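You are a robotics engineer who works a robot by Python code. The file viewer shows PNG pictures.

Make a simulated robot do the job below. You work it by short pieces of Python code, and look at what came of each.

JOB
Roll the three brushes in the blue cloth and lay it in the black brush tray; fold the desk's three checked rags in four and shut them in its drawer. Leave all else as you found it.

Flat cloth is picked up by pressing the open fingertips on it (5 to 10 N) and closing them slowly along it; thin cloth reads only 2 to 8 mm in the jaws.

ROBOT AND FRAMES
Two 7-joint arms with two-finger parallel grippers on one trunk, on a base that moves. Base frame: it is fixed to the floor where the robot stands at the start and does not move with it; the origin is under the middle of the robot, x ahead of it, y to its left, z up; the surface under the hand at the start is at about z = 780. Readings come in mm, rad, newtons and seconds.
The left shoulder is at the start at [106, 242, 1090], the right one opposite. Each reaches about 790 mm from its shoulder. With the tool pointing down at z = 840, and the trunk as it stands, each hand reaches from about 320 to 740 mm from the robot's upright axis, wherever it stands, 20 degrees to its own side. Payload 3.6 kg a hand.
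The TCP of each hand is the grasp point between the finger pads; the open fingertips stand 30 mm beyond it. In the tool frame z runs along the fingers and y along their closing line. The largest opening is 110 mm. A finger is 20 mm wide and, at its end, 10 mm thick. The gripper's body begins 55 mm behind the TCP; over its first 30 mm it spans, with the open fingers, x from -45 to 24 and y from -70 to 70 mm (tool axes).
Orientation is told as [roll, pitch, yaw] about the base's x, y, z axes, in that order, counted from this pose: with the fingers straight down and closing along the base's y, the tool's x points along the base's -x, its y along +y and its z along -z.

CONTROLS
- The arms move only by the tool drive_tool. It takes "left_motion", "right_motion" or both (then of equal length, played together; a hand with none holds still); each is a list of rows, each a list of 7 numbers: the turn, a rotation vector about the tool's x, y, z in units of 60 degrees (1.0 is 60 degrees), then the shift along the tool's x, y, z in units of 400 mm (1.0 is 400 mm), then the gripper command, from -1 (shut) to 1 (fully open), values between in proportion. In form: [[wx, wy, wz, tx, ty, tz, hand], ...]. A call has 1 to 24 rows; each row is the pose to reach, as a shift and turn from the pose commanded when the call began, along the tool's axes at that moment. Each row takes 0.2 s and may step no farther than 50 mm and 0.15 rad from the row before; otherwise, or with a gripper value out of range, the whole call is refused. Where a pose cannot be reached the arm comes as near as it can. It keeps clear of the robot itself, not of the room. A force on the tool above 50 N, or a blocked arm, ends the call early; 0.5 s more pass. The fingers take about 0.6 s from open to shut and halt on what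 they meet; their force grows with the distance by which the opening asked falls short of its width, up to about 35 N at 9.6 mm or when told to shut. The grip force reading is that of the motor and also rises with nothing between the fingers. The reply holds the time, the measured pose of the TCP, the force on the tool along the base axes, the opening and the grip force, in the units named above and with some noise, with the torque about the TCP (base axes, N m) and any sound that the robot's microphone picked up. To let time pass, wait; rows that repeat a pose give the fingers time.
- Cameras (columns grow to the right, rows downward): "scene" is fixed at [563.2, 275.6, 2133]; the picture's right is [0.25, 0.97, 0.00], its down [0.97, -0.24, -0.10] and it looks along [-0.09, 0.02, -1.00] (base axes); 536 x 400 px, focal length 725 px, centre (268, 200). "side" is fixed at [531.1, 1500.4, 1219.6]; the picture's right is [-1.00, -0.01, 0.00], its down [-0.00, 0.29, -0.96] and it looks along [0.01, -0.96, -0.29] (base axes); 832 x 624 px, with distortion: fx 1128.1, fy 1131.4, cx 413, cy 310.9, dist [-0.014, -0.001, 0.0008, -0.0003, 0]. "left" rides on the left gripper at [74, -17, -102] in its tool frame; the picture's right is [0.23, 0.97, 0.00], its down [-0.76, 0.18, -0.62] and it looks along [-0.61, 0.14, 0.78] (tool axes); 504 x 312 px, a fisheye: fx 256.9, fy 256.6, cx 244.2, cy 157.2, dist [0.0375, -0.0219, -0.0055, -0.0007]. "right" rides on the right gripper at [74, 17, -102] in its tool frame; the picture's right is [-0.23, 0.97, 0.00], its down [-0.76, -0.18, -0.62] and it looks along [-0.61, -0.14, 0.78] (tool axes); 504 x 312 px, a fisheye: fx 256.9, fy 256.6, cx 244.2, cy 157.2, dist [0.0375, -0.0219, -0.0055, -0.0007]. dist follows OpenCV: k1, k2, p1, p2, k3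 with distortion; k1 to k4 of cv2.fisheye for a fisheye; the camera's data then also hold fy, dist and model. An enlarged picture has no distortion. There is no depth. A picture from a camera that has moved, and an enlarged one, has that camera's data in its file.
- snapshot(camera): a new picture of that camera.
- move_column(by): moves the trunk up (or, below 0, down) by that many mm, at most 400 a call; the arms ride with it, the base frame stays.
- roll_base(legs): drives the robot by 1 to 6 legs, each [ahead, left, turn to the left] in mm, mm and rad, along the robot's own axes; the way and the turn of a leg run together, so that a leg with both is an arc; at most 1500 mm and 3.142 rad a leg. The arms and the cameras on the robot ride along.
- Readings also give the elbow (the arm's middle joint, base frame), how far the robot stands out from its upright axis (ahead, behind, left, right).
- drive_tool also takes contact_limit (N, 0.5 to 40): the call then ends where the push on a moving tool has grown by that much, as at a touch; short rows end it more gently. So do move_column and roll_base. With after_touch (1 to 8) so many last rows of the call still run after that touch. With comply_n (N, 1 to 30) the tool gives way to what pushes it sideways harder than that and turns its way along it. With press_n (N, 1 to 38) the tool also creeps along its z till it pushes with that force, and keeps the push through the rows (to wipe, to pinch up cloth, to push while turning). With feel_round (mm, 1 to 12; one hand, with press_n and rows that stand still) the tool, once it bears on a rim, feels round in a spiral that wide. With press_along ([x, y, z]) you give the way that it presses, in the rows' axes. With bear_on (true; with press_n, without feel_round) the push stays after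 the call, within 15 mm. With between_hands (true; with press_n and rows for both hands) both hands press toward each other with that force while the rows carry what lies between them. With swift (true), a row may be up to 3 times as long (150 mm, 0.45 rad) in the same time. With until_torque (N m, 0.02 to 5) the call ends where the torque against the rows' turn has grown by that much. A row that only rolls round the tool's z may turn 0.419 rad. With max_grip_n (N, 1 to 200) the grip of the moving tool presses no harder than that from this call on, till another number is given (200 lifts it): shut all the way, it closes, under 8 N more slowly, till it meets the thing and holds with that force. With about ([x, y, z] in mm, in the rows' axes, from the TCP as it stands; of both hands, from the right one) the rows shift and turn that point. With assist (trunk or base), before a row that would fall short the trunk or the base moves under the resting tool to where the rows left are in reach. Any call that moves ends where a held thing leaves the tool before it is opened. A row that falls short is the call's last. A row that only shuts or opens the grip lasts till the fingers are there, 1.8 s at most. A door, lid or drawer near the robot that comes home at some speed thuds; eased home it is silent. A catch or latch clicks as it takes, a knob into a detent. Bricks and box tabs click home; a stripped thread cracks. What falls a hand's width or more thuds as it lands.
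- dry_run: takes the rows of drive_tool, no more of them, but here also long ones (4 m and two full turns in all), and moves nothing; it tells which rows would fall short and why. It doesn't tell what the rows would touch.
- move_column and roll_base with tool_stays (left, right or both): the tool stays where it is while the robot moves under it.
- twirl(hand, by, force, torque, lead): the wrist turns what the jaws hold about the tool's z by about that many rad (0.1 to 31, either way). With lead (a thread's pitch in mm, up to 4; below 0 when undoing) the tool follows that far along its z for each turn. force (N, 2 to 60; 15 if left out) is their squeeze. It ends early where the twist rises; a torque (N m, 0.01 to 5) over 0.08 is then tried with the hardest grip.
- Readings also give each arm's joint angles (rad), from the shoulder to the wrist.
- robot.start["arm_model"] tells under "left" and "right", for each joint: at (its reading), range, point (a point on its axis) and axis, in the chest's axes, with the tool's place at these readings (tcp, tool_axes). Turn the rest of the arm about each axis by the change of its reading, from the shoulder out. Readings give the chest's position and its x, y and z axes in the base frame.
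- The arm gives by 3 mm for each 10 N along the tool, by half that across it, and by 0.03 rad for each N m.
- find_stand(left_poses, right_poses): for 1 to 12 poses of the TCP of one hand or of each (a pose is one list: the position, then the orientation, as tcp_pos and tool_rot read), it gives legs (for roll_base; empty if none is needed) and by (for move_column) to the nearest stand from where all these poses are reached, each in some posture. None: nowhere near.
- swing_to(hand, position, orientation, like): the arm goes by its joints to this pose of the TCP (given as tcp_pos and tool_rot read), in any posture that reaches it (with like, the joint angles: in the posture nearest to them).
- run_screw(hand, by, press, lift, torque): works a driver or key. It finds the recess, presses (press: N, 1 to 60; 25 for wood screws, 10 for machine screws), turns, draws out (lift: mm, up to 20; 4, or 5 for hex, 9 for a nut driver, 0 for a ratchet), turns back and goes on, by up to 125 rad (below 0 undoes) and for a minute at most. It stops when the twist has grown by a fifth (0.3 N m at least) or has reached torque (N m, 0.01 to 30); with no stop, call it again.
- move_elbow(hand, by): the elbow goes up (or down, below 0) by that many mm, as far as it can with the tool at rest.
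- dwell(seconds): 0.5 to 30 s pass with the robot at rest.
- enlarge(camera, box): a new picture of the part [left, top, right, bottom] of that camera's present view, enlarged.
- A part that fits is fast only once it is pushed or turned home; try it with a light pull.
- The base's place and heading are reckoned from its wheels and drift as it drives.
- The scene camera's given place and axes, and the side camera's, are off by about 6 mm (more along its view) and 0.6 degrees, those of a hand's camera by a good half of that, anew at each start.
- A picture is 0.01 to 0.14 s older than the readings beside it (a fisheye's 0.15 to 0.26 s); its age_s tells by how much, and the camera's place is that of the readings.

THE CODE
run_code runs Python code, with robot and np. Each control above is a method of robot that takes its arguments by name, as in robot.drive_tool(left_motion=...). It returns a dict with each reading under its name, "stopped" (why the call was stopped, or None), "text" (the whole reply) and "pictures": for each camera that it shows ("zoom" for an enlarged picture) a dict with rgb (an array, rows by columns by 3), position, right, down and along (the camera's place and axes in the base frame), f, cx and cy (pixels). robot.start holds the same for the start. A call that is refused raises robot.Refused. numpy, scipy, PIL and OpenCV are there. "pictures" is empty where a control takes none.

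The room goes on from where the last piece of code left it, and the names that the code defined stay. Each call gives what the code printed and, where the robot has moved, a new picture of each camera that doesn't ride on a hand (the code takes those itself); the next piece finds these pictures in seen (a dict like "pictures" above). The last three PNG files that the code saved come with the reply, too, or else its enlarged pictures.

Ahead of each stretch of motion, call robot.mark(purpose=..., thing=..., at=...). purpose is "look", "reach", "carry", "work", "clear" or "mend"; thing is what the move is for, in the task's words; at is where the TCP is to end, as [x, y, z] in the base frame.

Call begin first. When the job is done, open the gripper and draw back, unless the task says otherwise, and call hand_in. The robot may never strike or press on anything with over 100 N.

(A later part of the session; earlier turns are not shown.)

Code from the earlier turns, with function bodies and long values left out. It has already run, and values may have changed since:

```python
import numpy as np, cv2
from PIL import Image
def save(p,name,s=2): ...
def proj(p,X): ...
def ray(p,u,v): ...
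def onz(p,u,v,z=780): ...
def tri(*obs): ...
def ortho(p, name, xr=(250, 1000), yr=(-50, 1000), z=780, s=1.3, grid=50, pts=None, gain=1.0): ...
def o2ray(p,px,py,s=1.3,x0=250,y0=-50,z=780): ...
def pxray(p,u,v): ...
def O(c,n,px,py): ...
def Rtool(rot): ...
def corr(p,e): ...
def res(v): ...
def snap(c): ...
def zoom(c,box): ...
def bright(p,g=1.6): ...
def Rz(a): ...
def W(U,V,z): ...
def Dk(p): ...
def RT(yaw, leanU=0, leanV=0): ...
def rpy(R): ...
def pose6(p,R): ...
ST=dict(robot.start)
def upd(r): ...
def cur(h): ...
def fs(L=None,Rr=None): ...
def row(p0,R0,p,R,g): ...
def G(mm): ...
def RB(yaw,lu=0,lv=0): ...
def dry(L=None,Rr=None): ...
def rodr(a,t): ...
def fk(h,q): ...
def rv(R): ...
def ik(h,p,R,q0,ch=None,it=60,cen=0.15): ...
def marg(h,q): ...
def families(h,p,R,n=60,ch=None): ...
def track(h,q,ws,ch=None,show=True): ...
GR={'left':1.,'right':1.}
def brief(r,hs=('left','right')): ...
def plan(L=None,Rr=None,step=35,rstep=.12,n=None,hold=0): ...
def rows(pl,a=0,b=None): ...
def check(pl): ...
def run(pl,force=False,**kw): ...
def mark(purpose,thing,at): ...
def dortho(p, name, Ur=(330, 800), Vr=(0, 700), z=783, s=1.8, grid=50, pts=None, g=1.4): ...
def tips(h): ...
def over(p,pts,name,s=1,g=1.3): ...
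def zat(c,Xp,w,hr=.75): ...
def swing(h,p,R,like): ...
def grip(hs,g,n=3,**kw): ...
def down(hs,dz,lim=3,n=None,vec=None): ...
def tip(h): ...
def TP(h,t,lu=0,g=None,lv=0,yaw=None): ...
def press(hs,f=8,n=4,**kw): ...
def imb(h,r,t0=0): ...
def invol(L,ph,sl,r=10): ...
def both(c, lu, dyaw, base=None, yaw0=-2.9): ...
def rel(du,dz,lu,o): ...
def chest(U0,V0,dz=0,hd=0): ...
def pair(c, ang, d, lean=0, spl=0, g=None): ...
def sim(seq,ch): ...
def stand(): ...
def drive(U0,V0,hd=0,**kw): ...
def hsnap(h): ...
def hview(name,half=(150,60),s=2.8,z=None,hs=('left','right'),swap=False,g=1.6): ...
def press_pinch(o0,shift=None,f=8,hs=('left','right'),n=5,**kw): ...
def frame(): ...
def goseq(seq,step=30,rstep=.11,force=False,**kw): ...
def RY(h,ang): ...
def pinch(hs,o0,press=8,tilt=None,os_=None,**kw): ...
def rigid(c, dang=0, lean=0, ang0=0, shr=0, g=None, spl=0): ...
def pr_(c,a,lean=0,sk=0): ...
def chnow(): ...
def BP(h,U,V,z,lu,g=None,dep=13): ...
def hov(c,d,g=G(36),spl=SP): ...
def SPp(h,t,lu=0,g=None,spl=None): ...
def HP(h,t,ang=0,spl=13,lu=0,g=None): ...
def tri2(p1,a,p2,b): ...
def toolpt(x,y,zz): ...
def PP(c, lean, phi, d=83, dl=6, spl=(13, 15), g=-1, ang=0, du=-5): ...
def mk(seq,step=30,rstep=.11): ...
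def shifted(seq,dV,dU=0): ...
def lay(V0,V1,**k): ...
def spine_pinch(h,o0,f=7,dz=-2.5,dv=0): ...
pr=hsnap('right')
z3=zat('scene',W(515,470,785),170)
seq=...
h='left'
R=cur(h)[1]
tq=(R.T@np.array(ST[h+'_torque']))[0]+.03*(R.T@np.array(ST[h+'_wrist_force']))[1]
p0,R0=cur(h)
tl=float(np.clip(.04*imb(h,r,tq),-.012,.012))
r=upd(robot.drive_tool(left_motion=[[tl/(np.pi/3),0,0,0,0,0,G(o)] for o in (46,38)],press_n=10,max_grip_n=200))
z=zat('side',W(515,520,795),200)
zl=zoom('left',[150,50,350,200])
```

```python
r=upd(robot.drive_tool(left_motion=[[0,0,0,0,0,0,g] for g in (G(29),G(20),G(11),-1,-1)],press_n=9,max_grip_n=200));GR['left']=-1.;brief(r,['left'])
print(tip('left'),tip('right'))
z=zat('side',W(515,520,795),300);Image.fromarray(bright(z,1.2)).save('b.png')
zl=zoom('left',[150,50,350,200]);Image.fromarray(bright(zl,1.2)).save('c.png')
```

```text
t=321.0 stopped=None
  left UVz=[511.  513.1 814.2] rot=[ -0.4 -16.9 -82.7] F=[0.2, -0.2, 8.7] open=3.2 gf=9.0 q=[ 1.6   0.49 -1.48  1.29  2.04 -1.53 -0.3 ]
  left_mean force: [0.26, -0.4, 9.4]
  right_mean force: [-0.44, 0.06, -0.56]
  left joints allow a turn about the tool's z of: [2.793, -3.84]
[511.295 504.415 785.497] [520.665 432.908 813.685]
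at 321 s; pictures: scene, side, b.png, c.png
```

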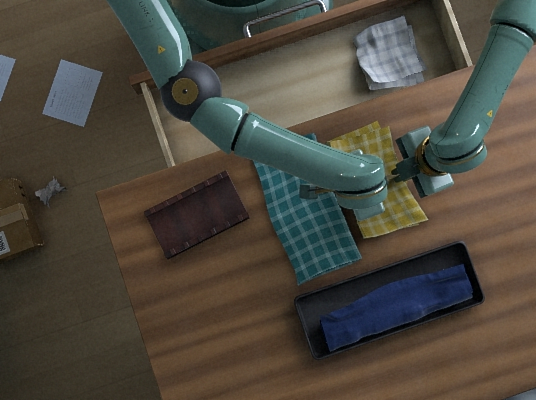

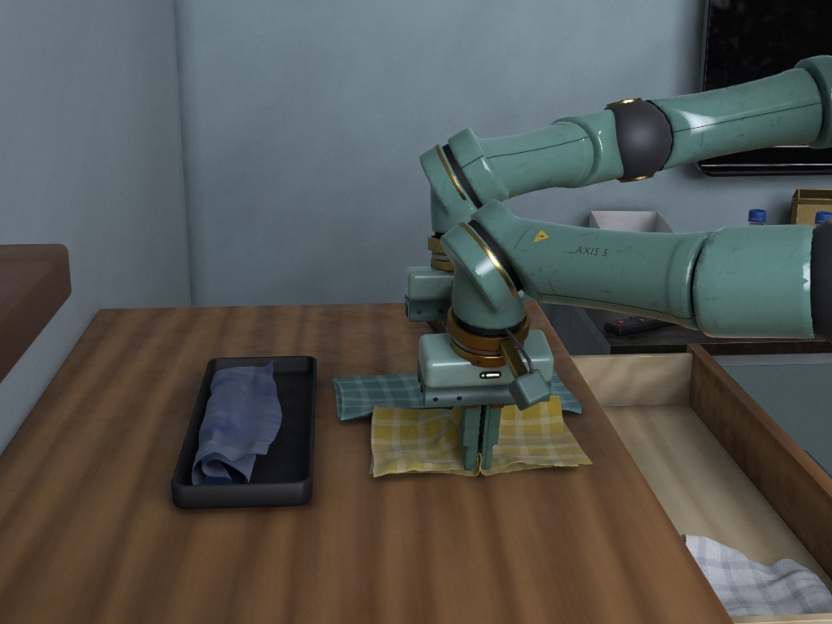

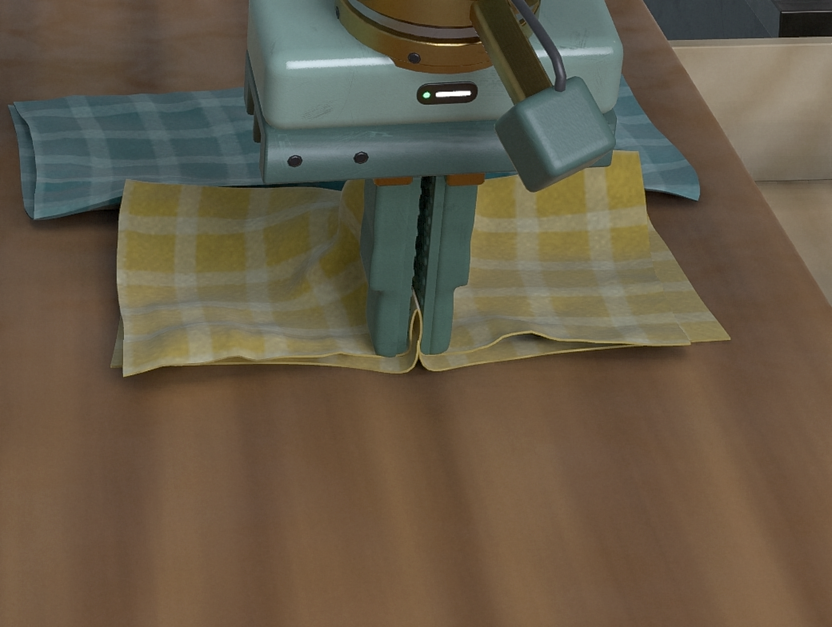

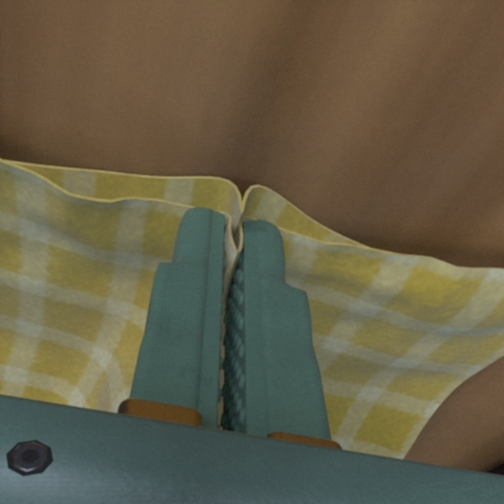

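```python
mark('carry','yellow checked rag',W(250,456,724))
K=dict(d=87,dl=2,spl=(11,9))
seq=[dict(left=HP('left',[512,509,812],3,15,0,-1),right=HP('right',[520,430,826],2,8,0,-1)),
     PP((514,471,860),6,0,**K),PP((505,471,898),20,10,**K),PP((484,470,890),29,25,**K),PP((460,469,869),30,35,**K),PP((420,467,850),30,55,**K),PP((378,465,822),28,75,**K)]
pl=mk(seq,step=19,rstep=.1);print(len(pl['left']))
r=run(pl,max_grip_n=200)
print(tip('left'),tip('right'))
z=zat('side',W(420,490,820),300);Image.fromarray(z['rgb']).save('b.png')
pr=hsnap('right');Image.fromarray(bright(pr,1.4)).resize((1008,624),Image.LANCZOS).save('r.png')
z2=zat('scene',W(420,465,800),130);Image.fromarray(bright(z2,1.3)).save('a.png')
```

```text
18
t=325.1 stopped=None
  left UVz=[363.3 514.8 843.7] rot=[ 28.4  -9.8 -91.7] F=[0.4, -4.8, 0.2] open=2.9 gf=8.1 q=[ 1.61  0.81 -1.62  2.33  1.29 -1.57  0.46]
  right UVz=[366.3 416.4 849.4] rot=[-28.3  -8.4  98.6] F=[0.0, 3.7, -0.3] open=2.5 gf=34.9 q=[ 1.67  0.26 -1.66  2.03  1.42 -1.76  0.75]
  left joints allow a turn about the tool's z of: [3.84, -2.618]
  right joints allow a turn about the tool's z of: [2.269, -3.84]
[377.028 508.93  817.7  ] [380.126 421.375 823.272]
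at 325 s; pictures: scene, side, b.png, r.png, a.png
```

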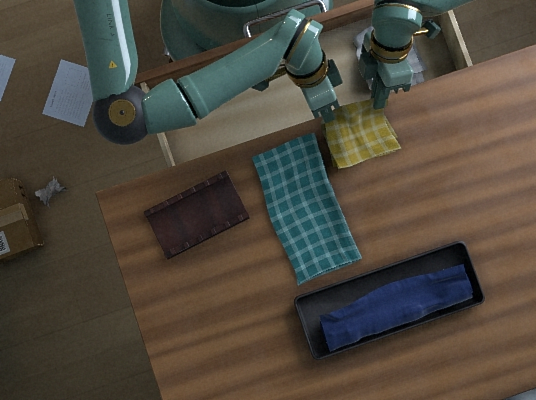

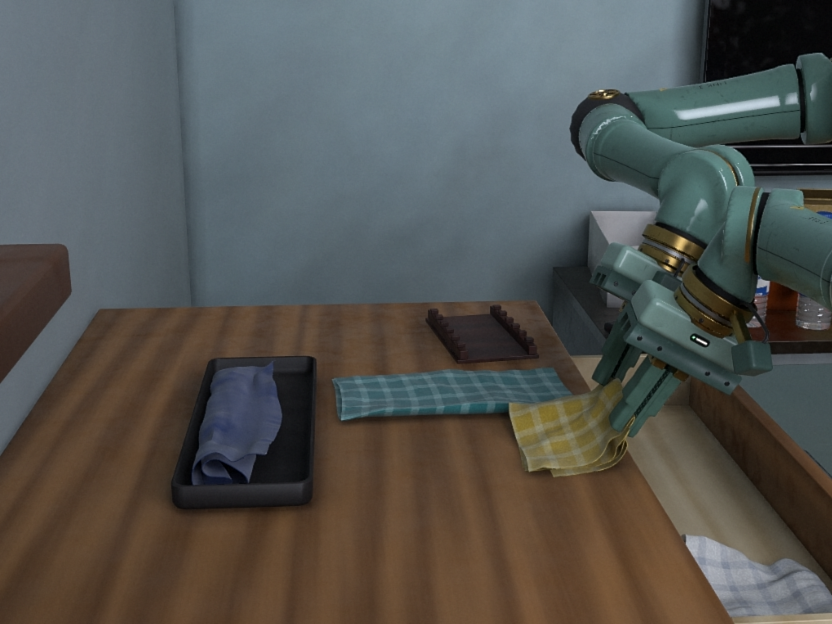

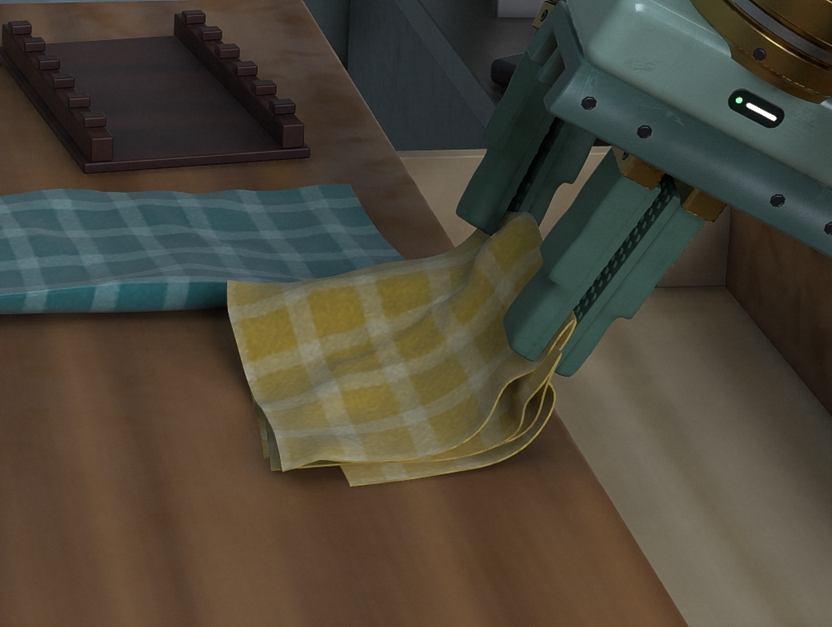

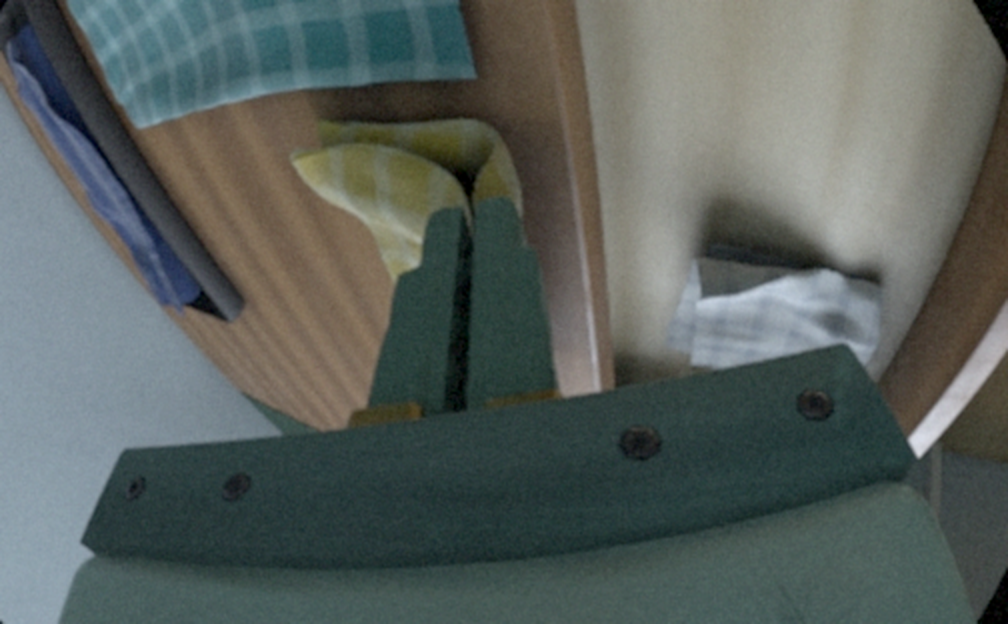

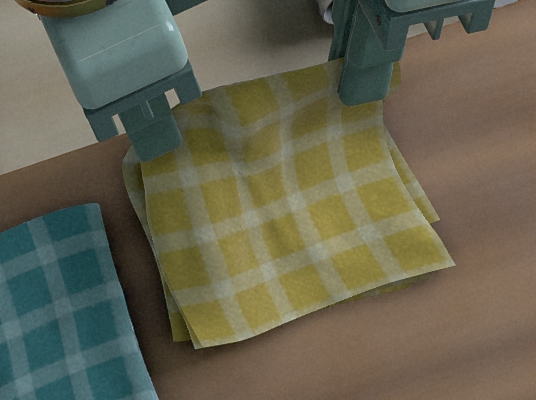

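```python
K=dict(d=84,dl=2,spl=(11,9))
seq=[PP((350,463,793),24,90,**K),PP((326,461,756),18,90,**K),PP((301,459,722),12,90,**K),PP((274,457,701),7,90,**K),PP((250,456,695),3,90,**K)]
r=goseq(seq,step=20,rstep=.08)
print(tip('left'),tip('right'))
p=hsnap('left');Image.fromarray(bright(p,1.4)).resize((1008,624),Image.LANCZOS).save('l.png')
pr=hsnap('right');Image.fromarray(bright(pr,1.6)).resize((1008,624),Image.LANCZOS).save('r.png')
z2=zat('scene',W(290,456,690),120);Image.fromarray(bright(z2,1.6)).save('a.png')
```

```text
rows 12
t=328.0 stopped=None
  left UVz=[246.6 504.4 724. ] rot=[  3.2 -11.  -86.7] F=[0.3, -2.0, 0.5] open=2.9 gf=8.1 q=[ 1.35  0.75 -1.76  2.29  1.33 -1.48  0.49]
  right UVz=[249.2 409.4 724.3] rot=[-2.8 -8.8 94.1] F=[0.0, 0.7, 0.0] open=2.5 gf=34.5 q=[ 1.41  0.26 -1.77  2.02  1.46 -1.6   0.73]
  left joints allow a turn about the tool's z of: [3.84, -2.443]
  right joints allow a turn about the tool's z of: [2.269, -3.665]
[248.198 498.664 694.597] [250.677 413.998 694.691]
at 328 s; pictures: scene, side, l.png, r.png, a.png
```

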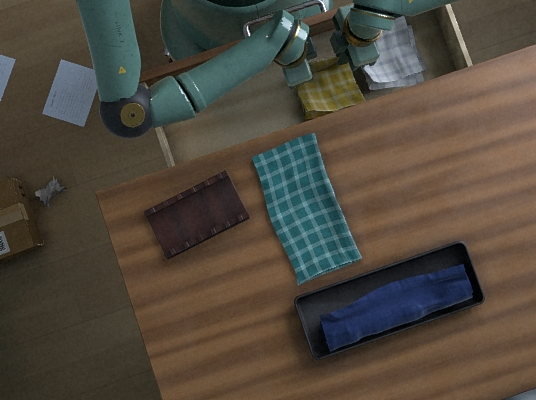

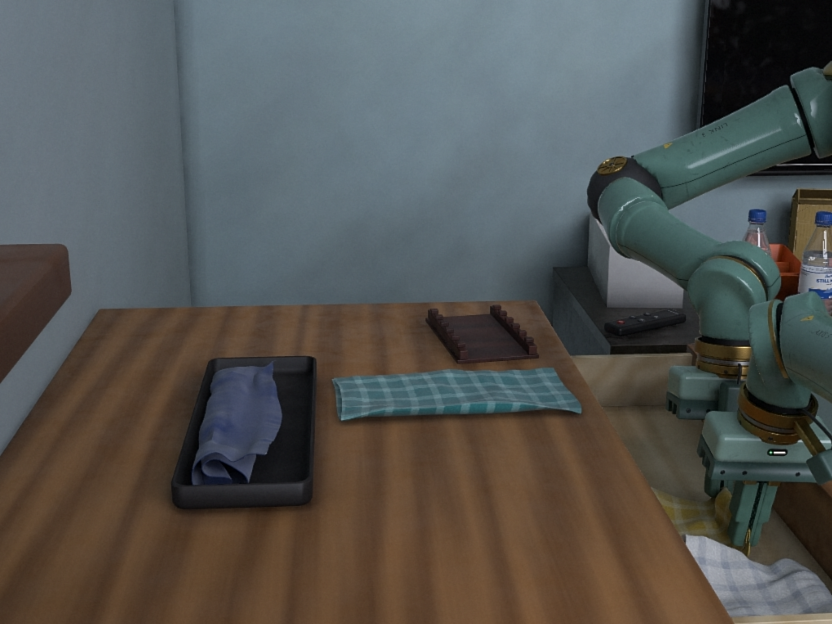

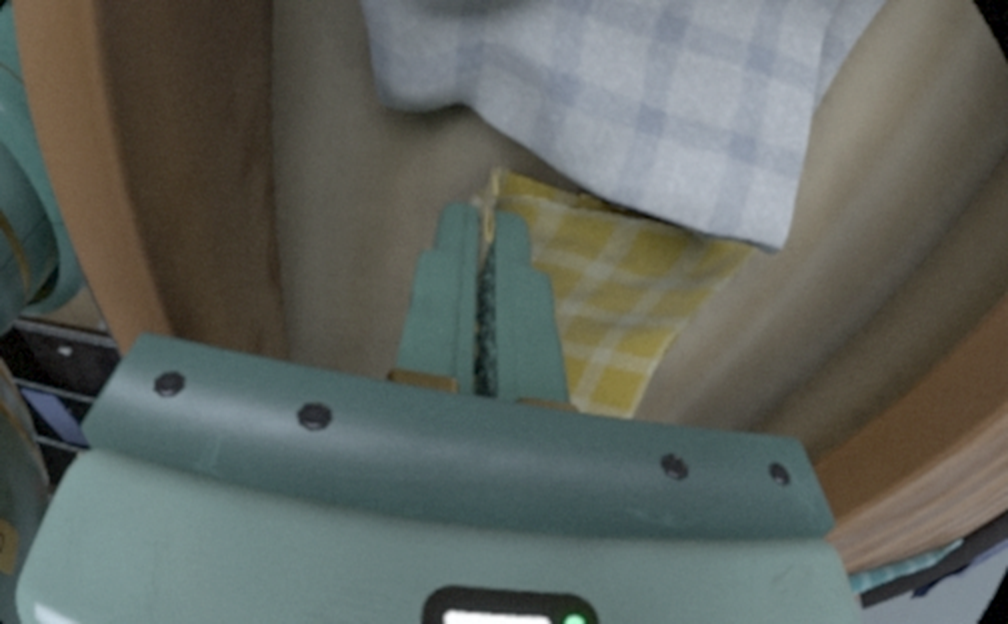

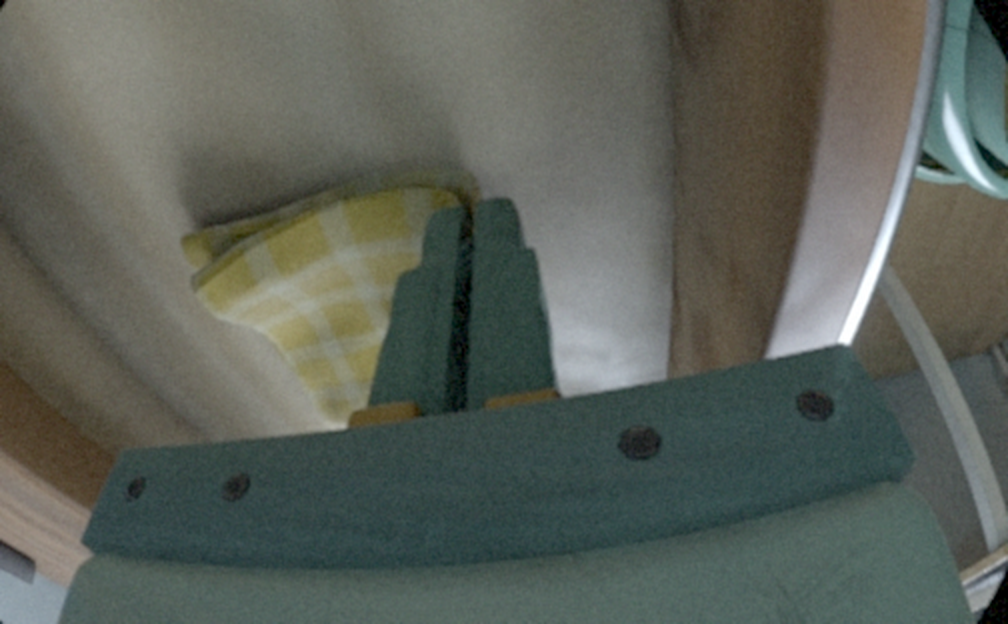

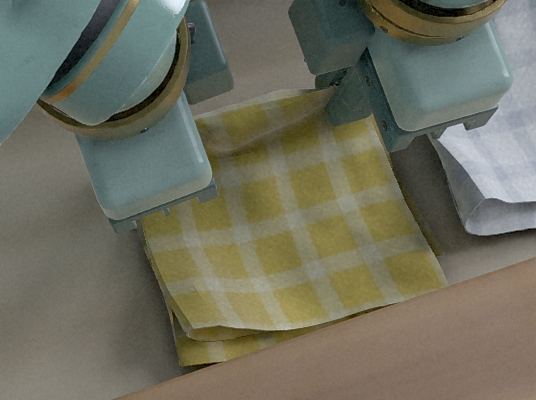

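```python
z3=zat('scene',W(520,330,785),200)
dortho(z3,'c.png',Ur=(370,680),Vr=(240,420),z=786,s=3,grid=25,g=1.5)
```

```text
at 328 s; pictures: c.png
```

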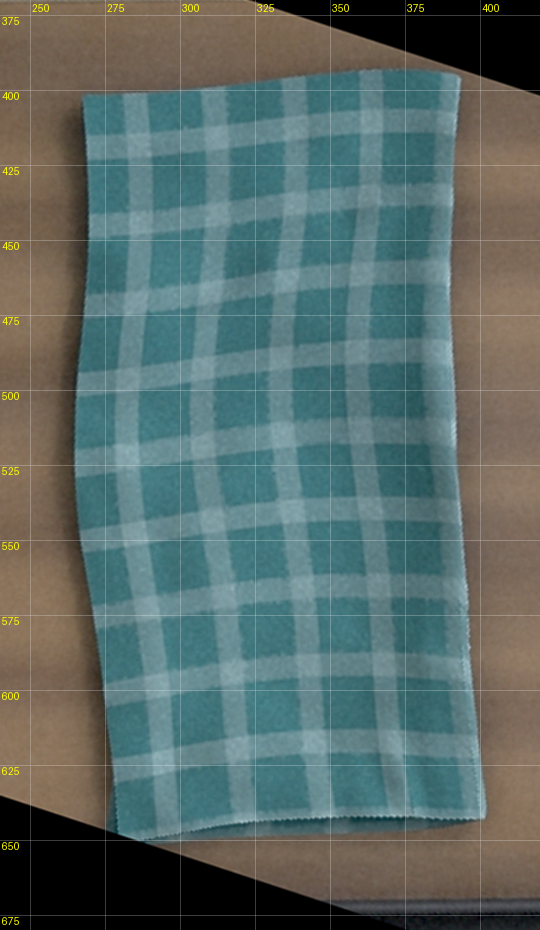

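```python
mark('clear','yellow checked rag',W(250,450,810))
K=dict(d=84,dl=2,spl=(11,9))
seq=[PP((244,456,697),2,90,g=G(16),**K),PP((235,456,699),0,90,g=G(30),**K),PP((228,456,713),0,90,g=G(30),**K),PP((232,456,745),0,90,g=G(32),**K),PP((252,450,785),0,90,g=G(38),**K)]
s2=[dict(left=HP('left',[335,455,838],1,8,0,G(46)),right=HP('right',[338,355,838],1,11,0,G(46))),
    dict(left=HP('left',[470,392,838],2,5,0,G(50)),right=HP('right',[476,275,832],2,13,0,G(50))),
    dict(left=HP('left',[516,378,814],3,4,0,G(52)),right=HP('right',[525,256,803],3,14,0,G(52)))]
pl=mk(seq,step=14,rstep=.08);r=run(pl)
p=hsnap('left');Image.fromarray(bright(p,1.4)).resize((1008,624),Image.LANCZOS).save('l.png')
mark('reach','teal checked rag',W(516,380,844))
r=goseq(s2,step=38,rstep=.1)
print(tip('left'),tip('right'))
hview('a.png',half=(140,75),s=3,z=786)
z2=zat('scene',W(290,520,690),190);dortho(z2,'b.png',Ur=(180,390),Vr=(370,690),z=686,s=3,grid=25,g=1.6)
```

```text
t=330.6 stopped=None
  left UVz=[250.5 497.5 814.2] rot=[ -0.1 -10.7 -85.7] F=[0.1, -0.3, -0.3] open=38.9 gf=0.1 q=[ 1.6   0.74 -1.67  2.39  1.73 -1.59  0.58]
  right UVz=[253.9 402.8 814.8] rot=[ 0.  -8.9 93.7] F=[-0.3, -0.6, -0.5] open=37.4 gf=0.0 q=[ 1.63  0.29 -1.67  2.13  1.78 -1.67  0.79]
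  left joints allow a turn about the tool's z of: [3.665, -2.443]
  right joints allow a turn about the tool's z of: [2.269, -3.84]
rows 12
t=333.5 stopped=None
  left UVz=[515.3 379.1 843.8] rot=[ -0.1  -4.3 -83.2] F=[-0.1, -0.5, 0.0] open=51.5 gf=0.2 q=[ 1.71  0.   -1.54  0.91  2.05 -1.77 -0.06]
  right UVz=[525.7 249.8 832.5] rot=[  0.1 -13.7  97.2] F=[-0.3, 0.2, -0.2] open=51.5 gf=0.2 q=[ 1.58  0.44 -1.34  1.18  2.05 -1.75 -0.4 ]
  left joints allow a turn about the tool's z of: [2.967, -3.491]
  right joints allow a turn about the tool's z of: [3.84, -2.618]
[515.334 376.883 813.884] [525.244 256.909 803.353]
at 333 s; pictures: scene, side, l.png, a.png, b.png
```

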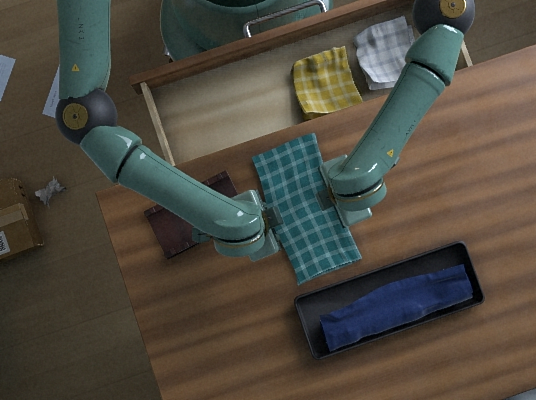

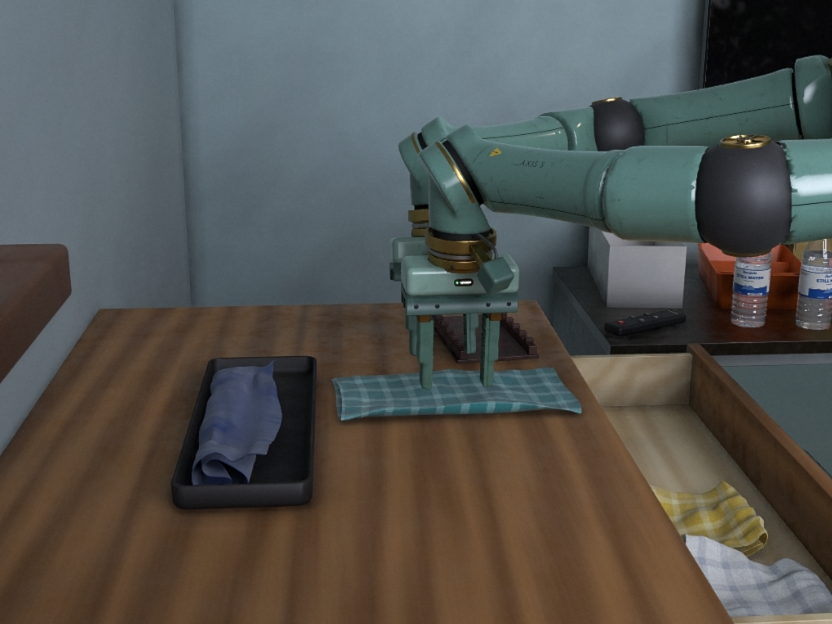

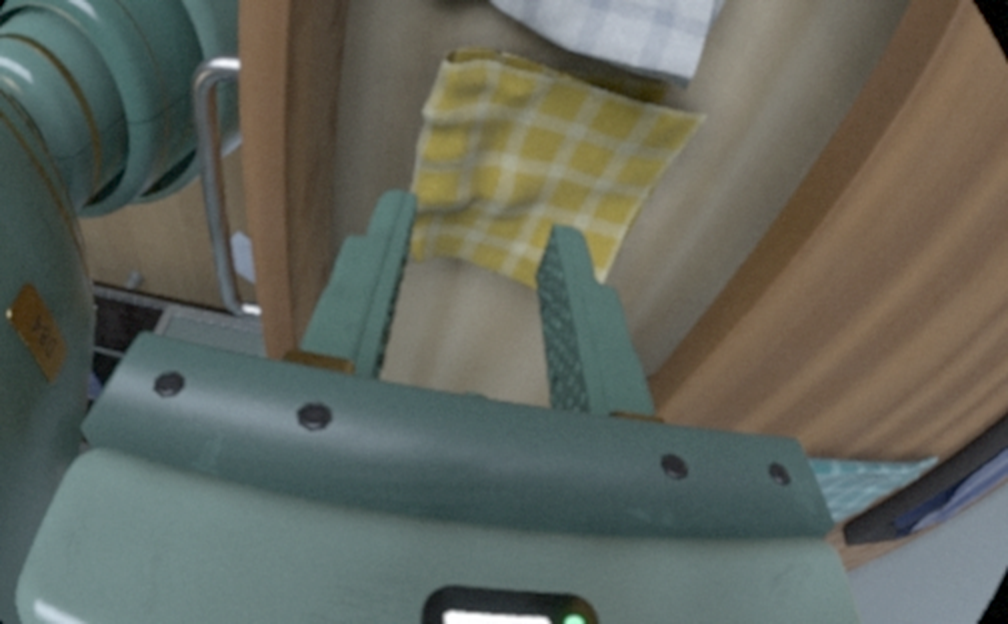

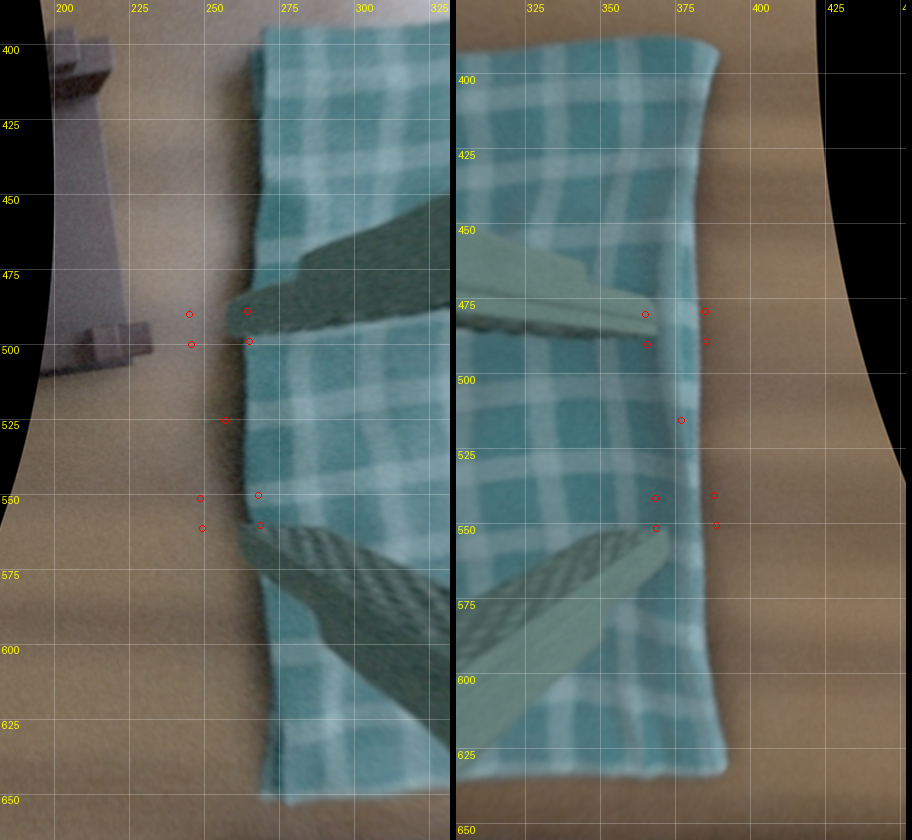

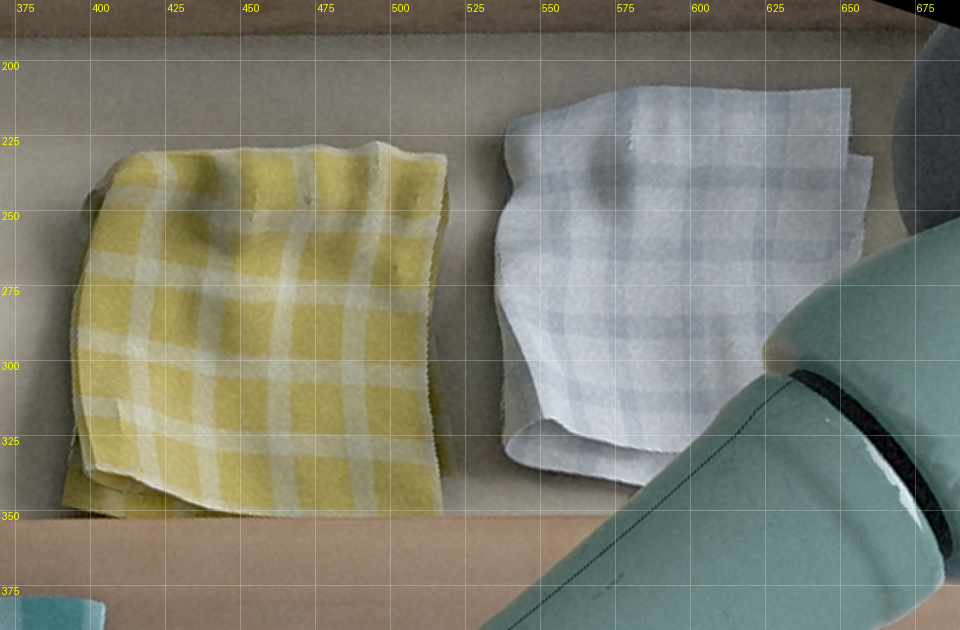

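```python
mark('reach','teal checked rag',W(512,378,816))
pl=plan([HP('left',[512.5,376.5,800],2,4,0,G(52)),HP('left',[512.5,376,786],2,4,0,G(52))],step=9)
r=run(pl)
print(tip('left'),tip('right'))
hview('a.png',half=(140,75),s=3,z=784)
z=zat('side',W(520,380,795),300);Image.fromarray(bright(z,1.3)).save('b.png')
```

```text
t=334.6 stopped=None
  left UVz=[512.7 377.6 818. ] rot=[  0.1  -3.9 -84. ] F=[0.1, 0.3, 3.8] open=51.5 gf=0.1 q=[ 1.66 -0.01 -1.55  0.89  2.   -1.72 -0.09]
  left joints allow a turn about the tool's z of: [2.967, -3.491]
[512.775 375.569 788.069] [524.975 256.885 803.539]
at 335 s; pictures: scene, side, a.png, b.png
```

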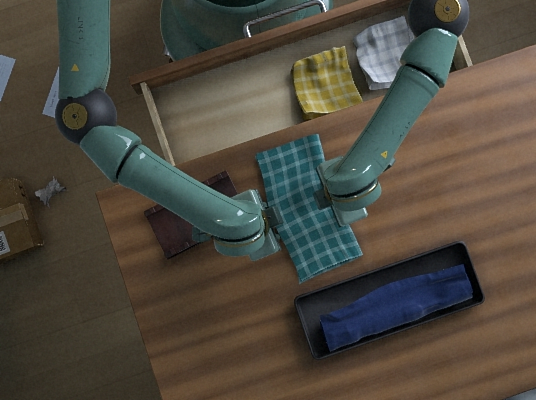

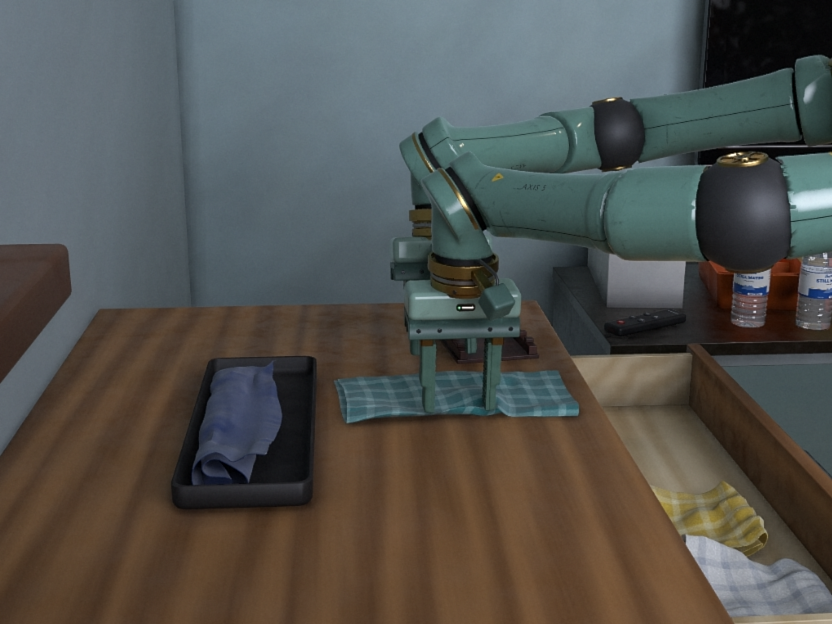

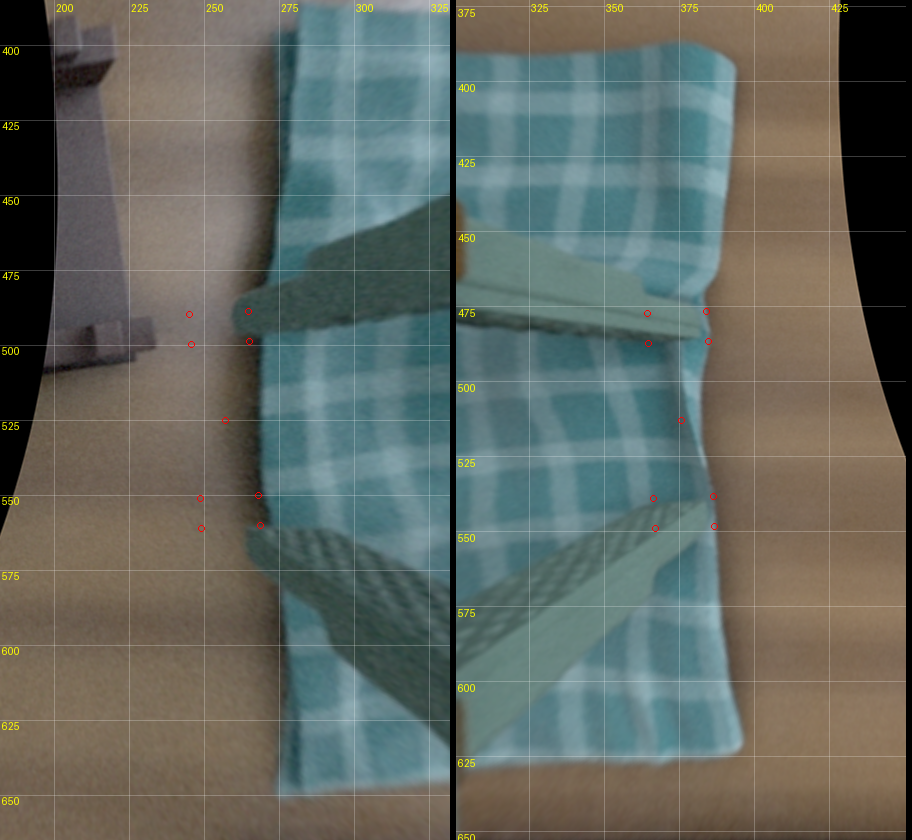

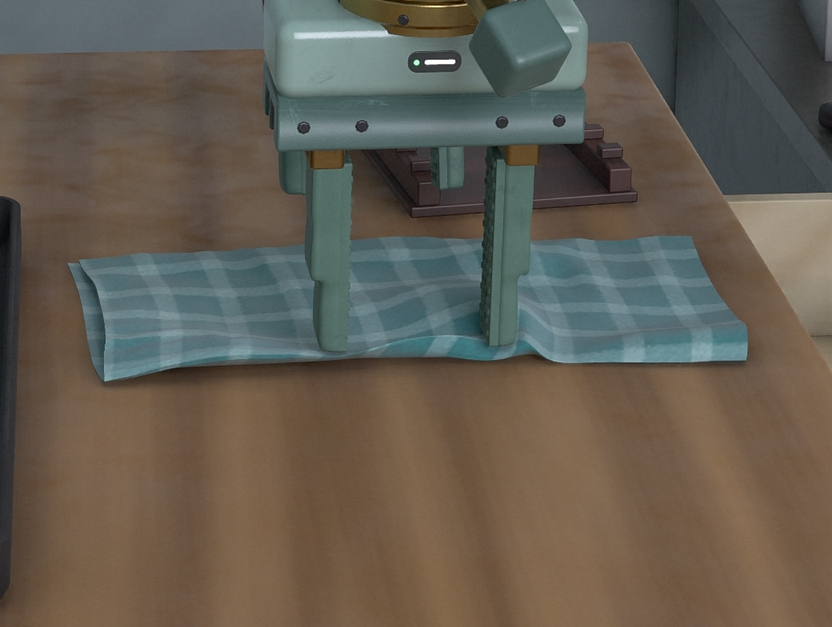

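```python
mark('work','teal checked rag',W(512,368,843))
p0,R0=cur('left')
r=upd(robot.drive_tool(left_motion=[row(p0,R0,p0+W(-1,0,-3),R0,GR['left'])]*3,press_n=8));brief(r,['left']);print(imb('left',r,0),tip('left'))
z=zat('side',W(520,380,795),170);Image.fromarray(bright(z,1.4)).save('b.png')
zl=zoom('left',[150,50,350,200]);Image.fromarray(bright(zl,1.3)).save('c.png')
```

```text
t=335.7 stopped=None
  left UVz=[512.  377.7 812.5] rot=[  0.   -3.9 -83.9] F=[-0.1, -0.9, 1.8] open=51.5 gf=0.2 q=[ 1.66 -0.01 -1.55  0.89  1.99 -1.71 -0.1 ]
  left_mean force: [0.28, -0.73, 1.12]
  right_mean force: [-0.1, -0.18, -0.13]
  left joints allow a turn about the tool's z of: [2.967, -3.491]
0.09513581966189694 [512.051 375.616 782.569]
at 336 s; pictures: scene, side, b.png, c.png
```

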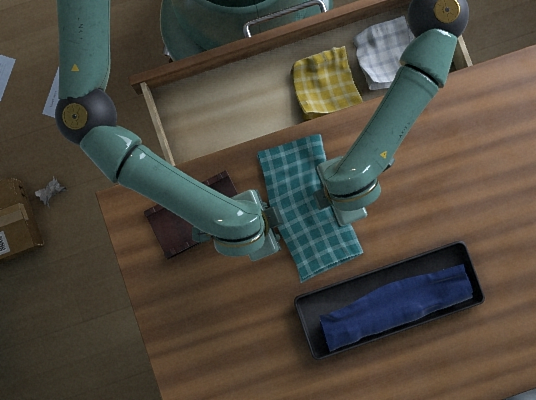

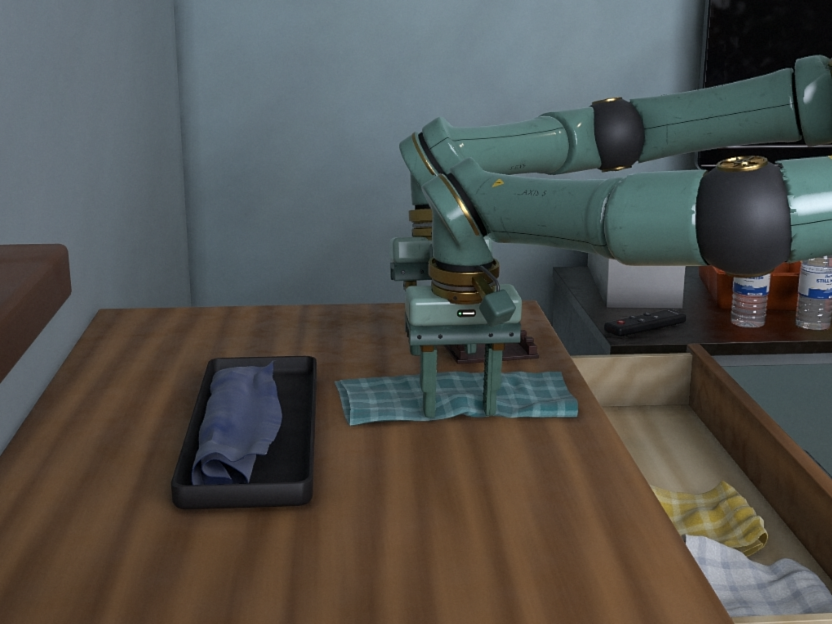

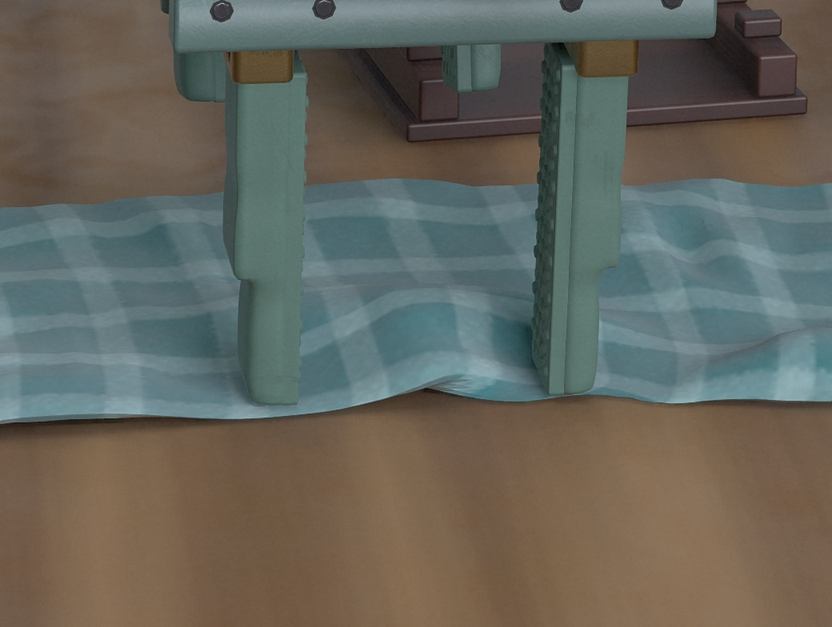

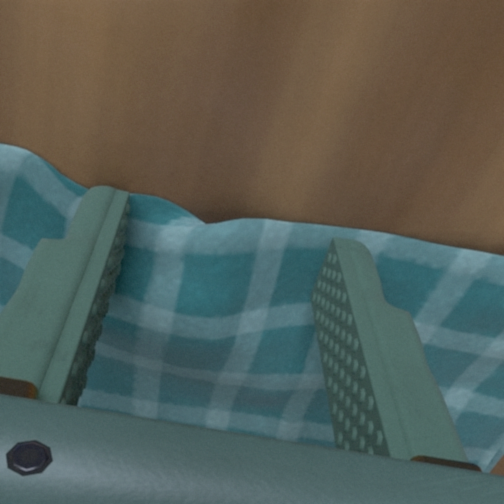

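```python
r=press(['left'],7,2)
tl=float(np.clip(.04*imb('left',r,0.0),-.012,.012));print('tilt',tl)
r=upd(robot.drive_tool(left_motion=[[tl/(np.pi/3),0,0,0,0,0,g] for g in (G(40),G(28),G(15),-1,-1)],press_n=7,max_grip_n=200));GR['left']=-1.;brief(r,['left'])
z=zat('side',W(520,360,795),300);Image.fromarray(bright(z,1.4)).save('b.png')
zl=zoom('left',[150,50,350,200]);Image.fromarray(bright(zl,1.3)).save('c.png')
hview('a.png',half=(140,75),s=3,z=784)
```

```text
t=336.3 stopped=None
  left UVz=[511.9 377.5 812.2] rot=[ -0.1  -3.9 -84. ] F=[0.4, 0.0, 5.5] open=51.5 gf=0.1 q=[ 1.65 -0.02 -1.55  0.88  1.99 -1.72 -0.1 ]
  left_mean force: [0.38, -0.47, 4.45]
  right_mean force: [-0.07, -0.36, -0.16]
  left joints allow a turn about the tool's z of: [2.967, -3.491]
left torque in tool axes [ 0.252  0.087 -0.007] F [-0.4  0.4 -5.5]
tilt 0.01055995198949038
t=343.1 stopped=None
  left UVz=[512.2 377.1 812.2] rot=[ -0.5  -3.9 -84.2] F=[1.1, -0.1, 6.0] open=4.3 gf=3.7 q=[ 1.65 -0.02 -1.54  0.87  1.99 -1.73 -0.11]
  left_mean force: [1.19, -0.4, 7.0]
  right_mean force: [-0.14, -0.45, -0.35]
  left joints allow a turn about the tool's z of: [2.967, -3.491]
at 343 s; pictures: scene, side, b.png, c.png, a.png
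```

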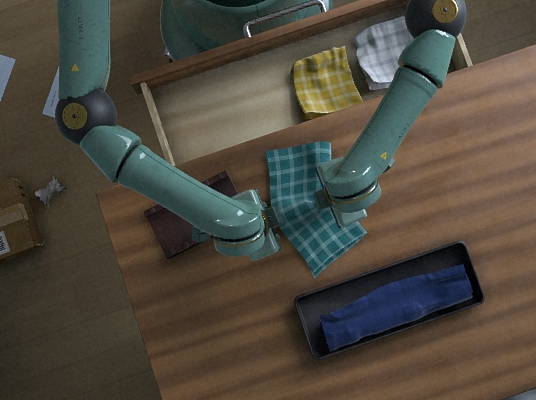

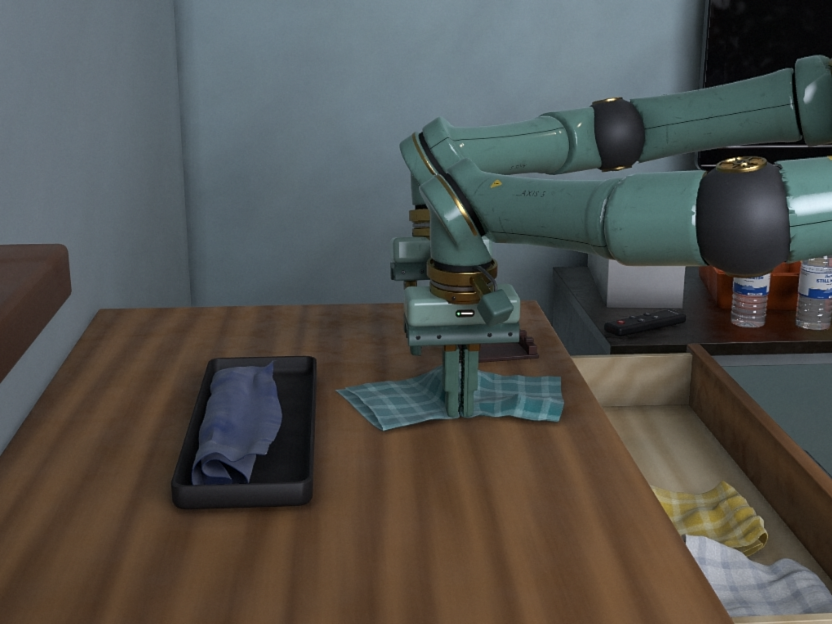

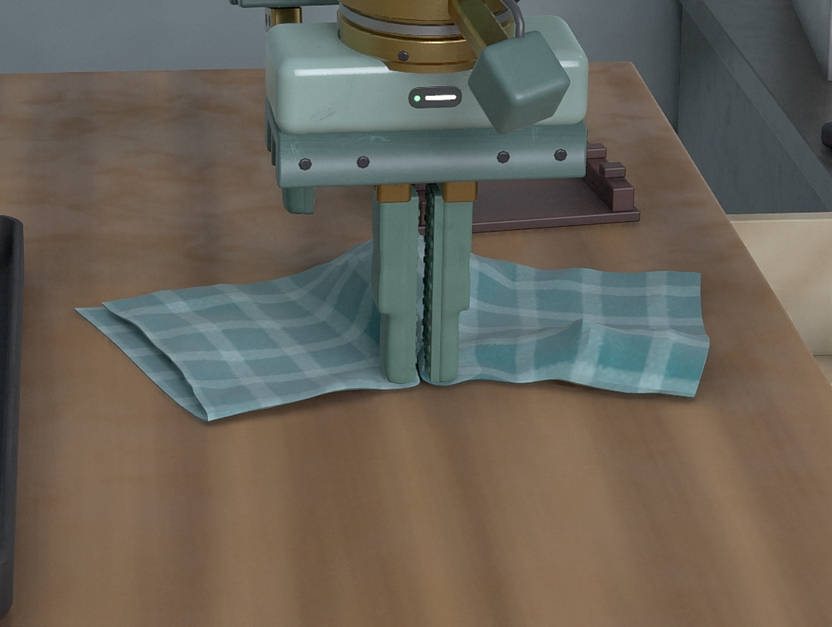

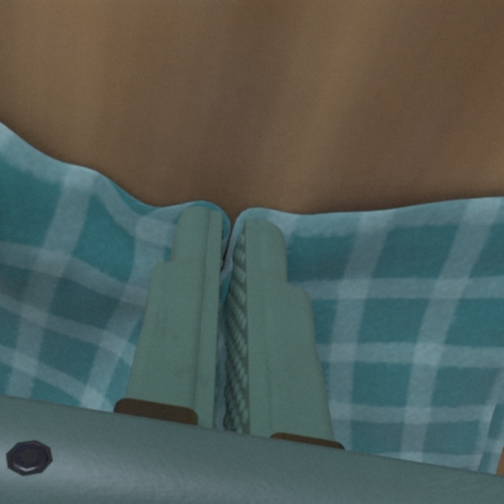

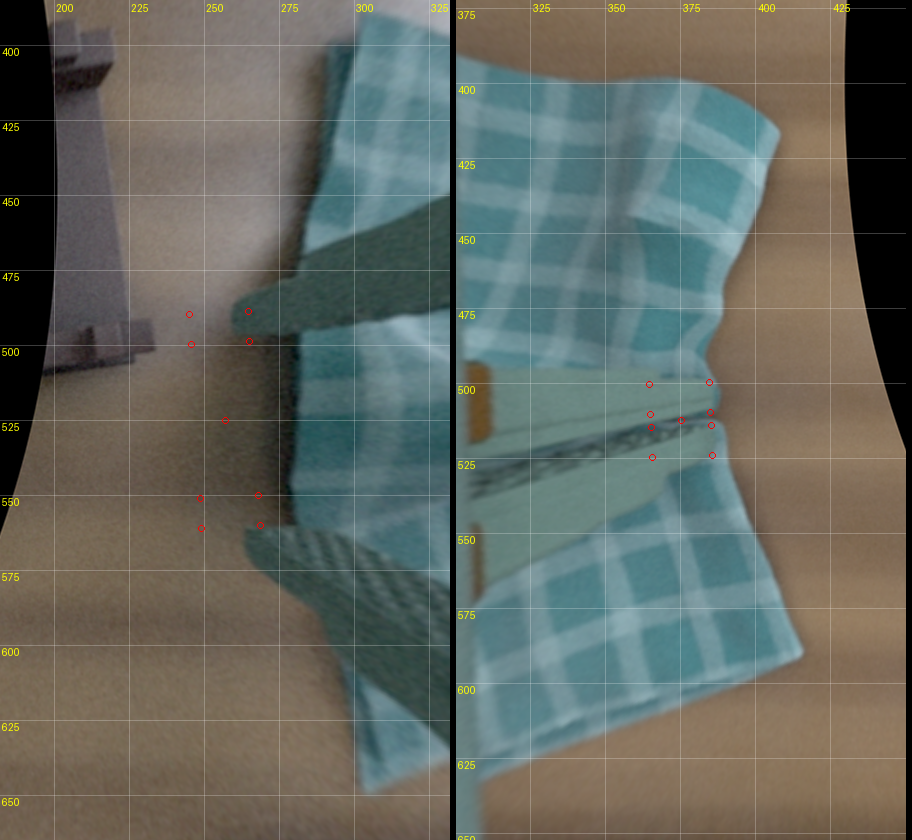

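```python
seq=[dict(left=HP('left',[512,373,795],2,4,0,-1),right=HP('right',[524,264,805],3,14,0,G(53))),
     dict(left=HP('left',[512,366,812],2,6,0,-1),right=HP('right',[523,276,807],3,15,0,G(54)))]
r=goseq(seq,step=9,rstep=.1,max_grip_n=200)
print(tip('left'),tip('right'))
z=zat('side',W(520,340,795),300);Image.fromarray(bright(z,1.4)).save('b.png')
zr=zoom('right',[130,40,360,200]);Image.fromarray(bright(zr,1.7)).save('c.png')
hview('a.png',half=(150,75),s=2.8,z=784)
```

```text
rows 5
t=344.7 stopped=None
  left UVz=[511.5 369.1 838.7] rot=[ -0.2  -5.7 -84.1] F=[0.1, -0.4, -0.3] open=2.5 gf=35.2 q=[ 1.69 -0.01 -1.51  0.91  2.03 -1.75 -0.07]
  right UVz=[524.3 268.2 835.5] rot=[  0.  -15.4  96.6] F=[-0.3, -0.5, -0.5] open=54.4 gf=0.0 q=[ 1.57  0.42 -1.34  1.18  2.05 -1.73 -0.37]
  left joints allow a turn about the tool's z of: [2.967, -3.491]
  right joints allow a turn about the tool's z of: [3.84, -2.793]
[511.47  366.098 808.847] [523.878 276.128 806.579]
at 345 s; pictures: scene, side, b.png, c.png, a.png
```

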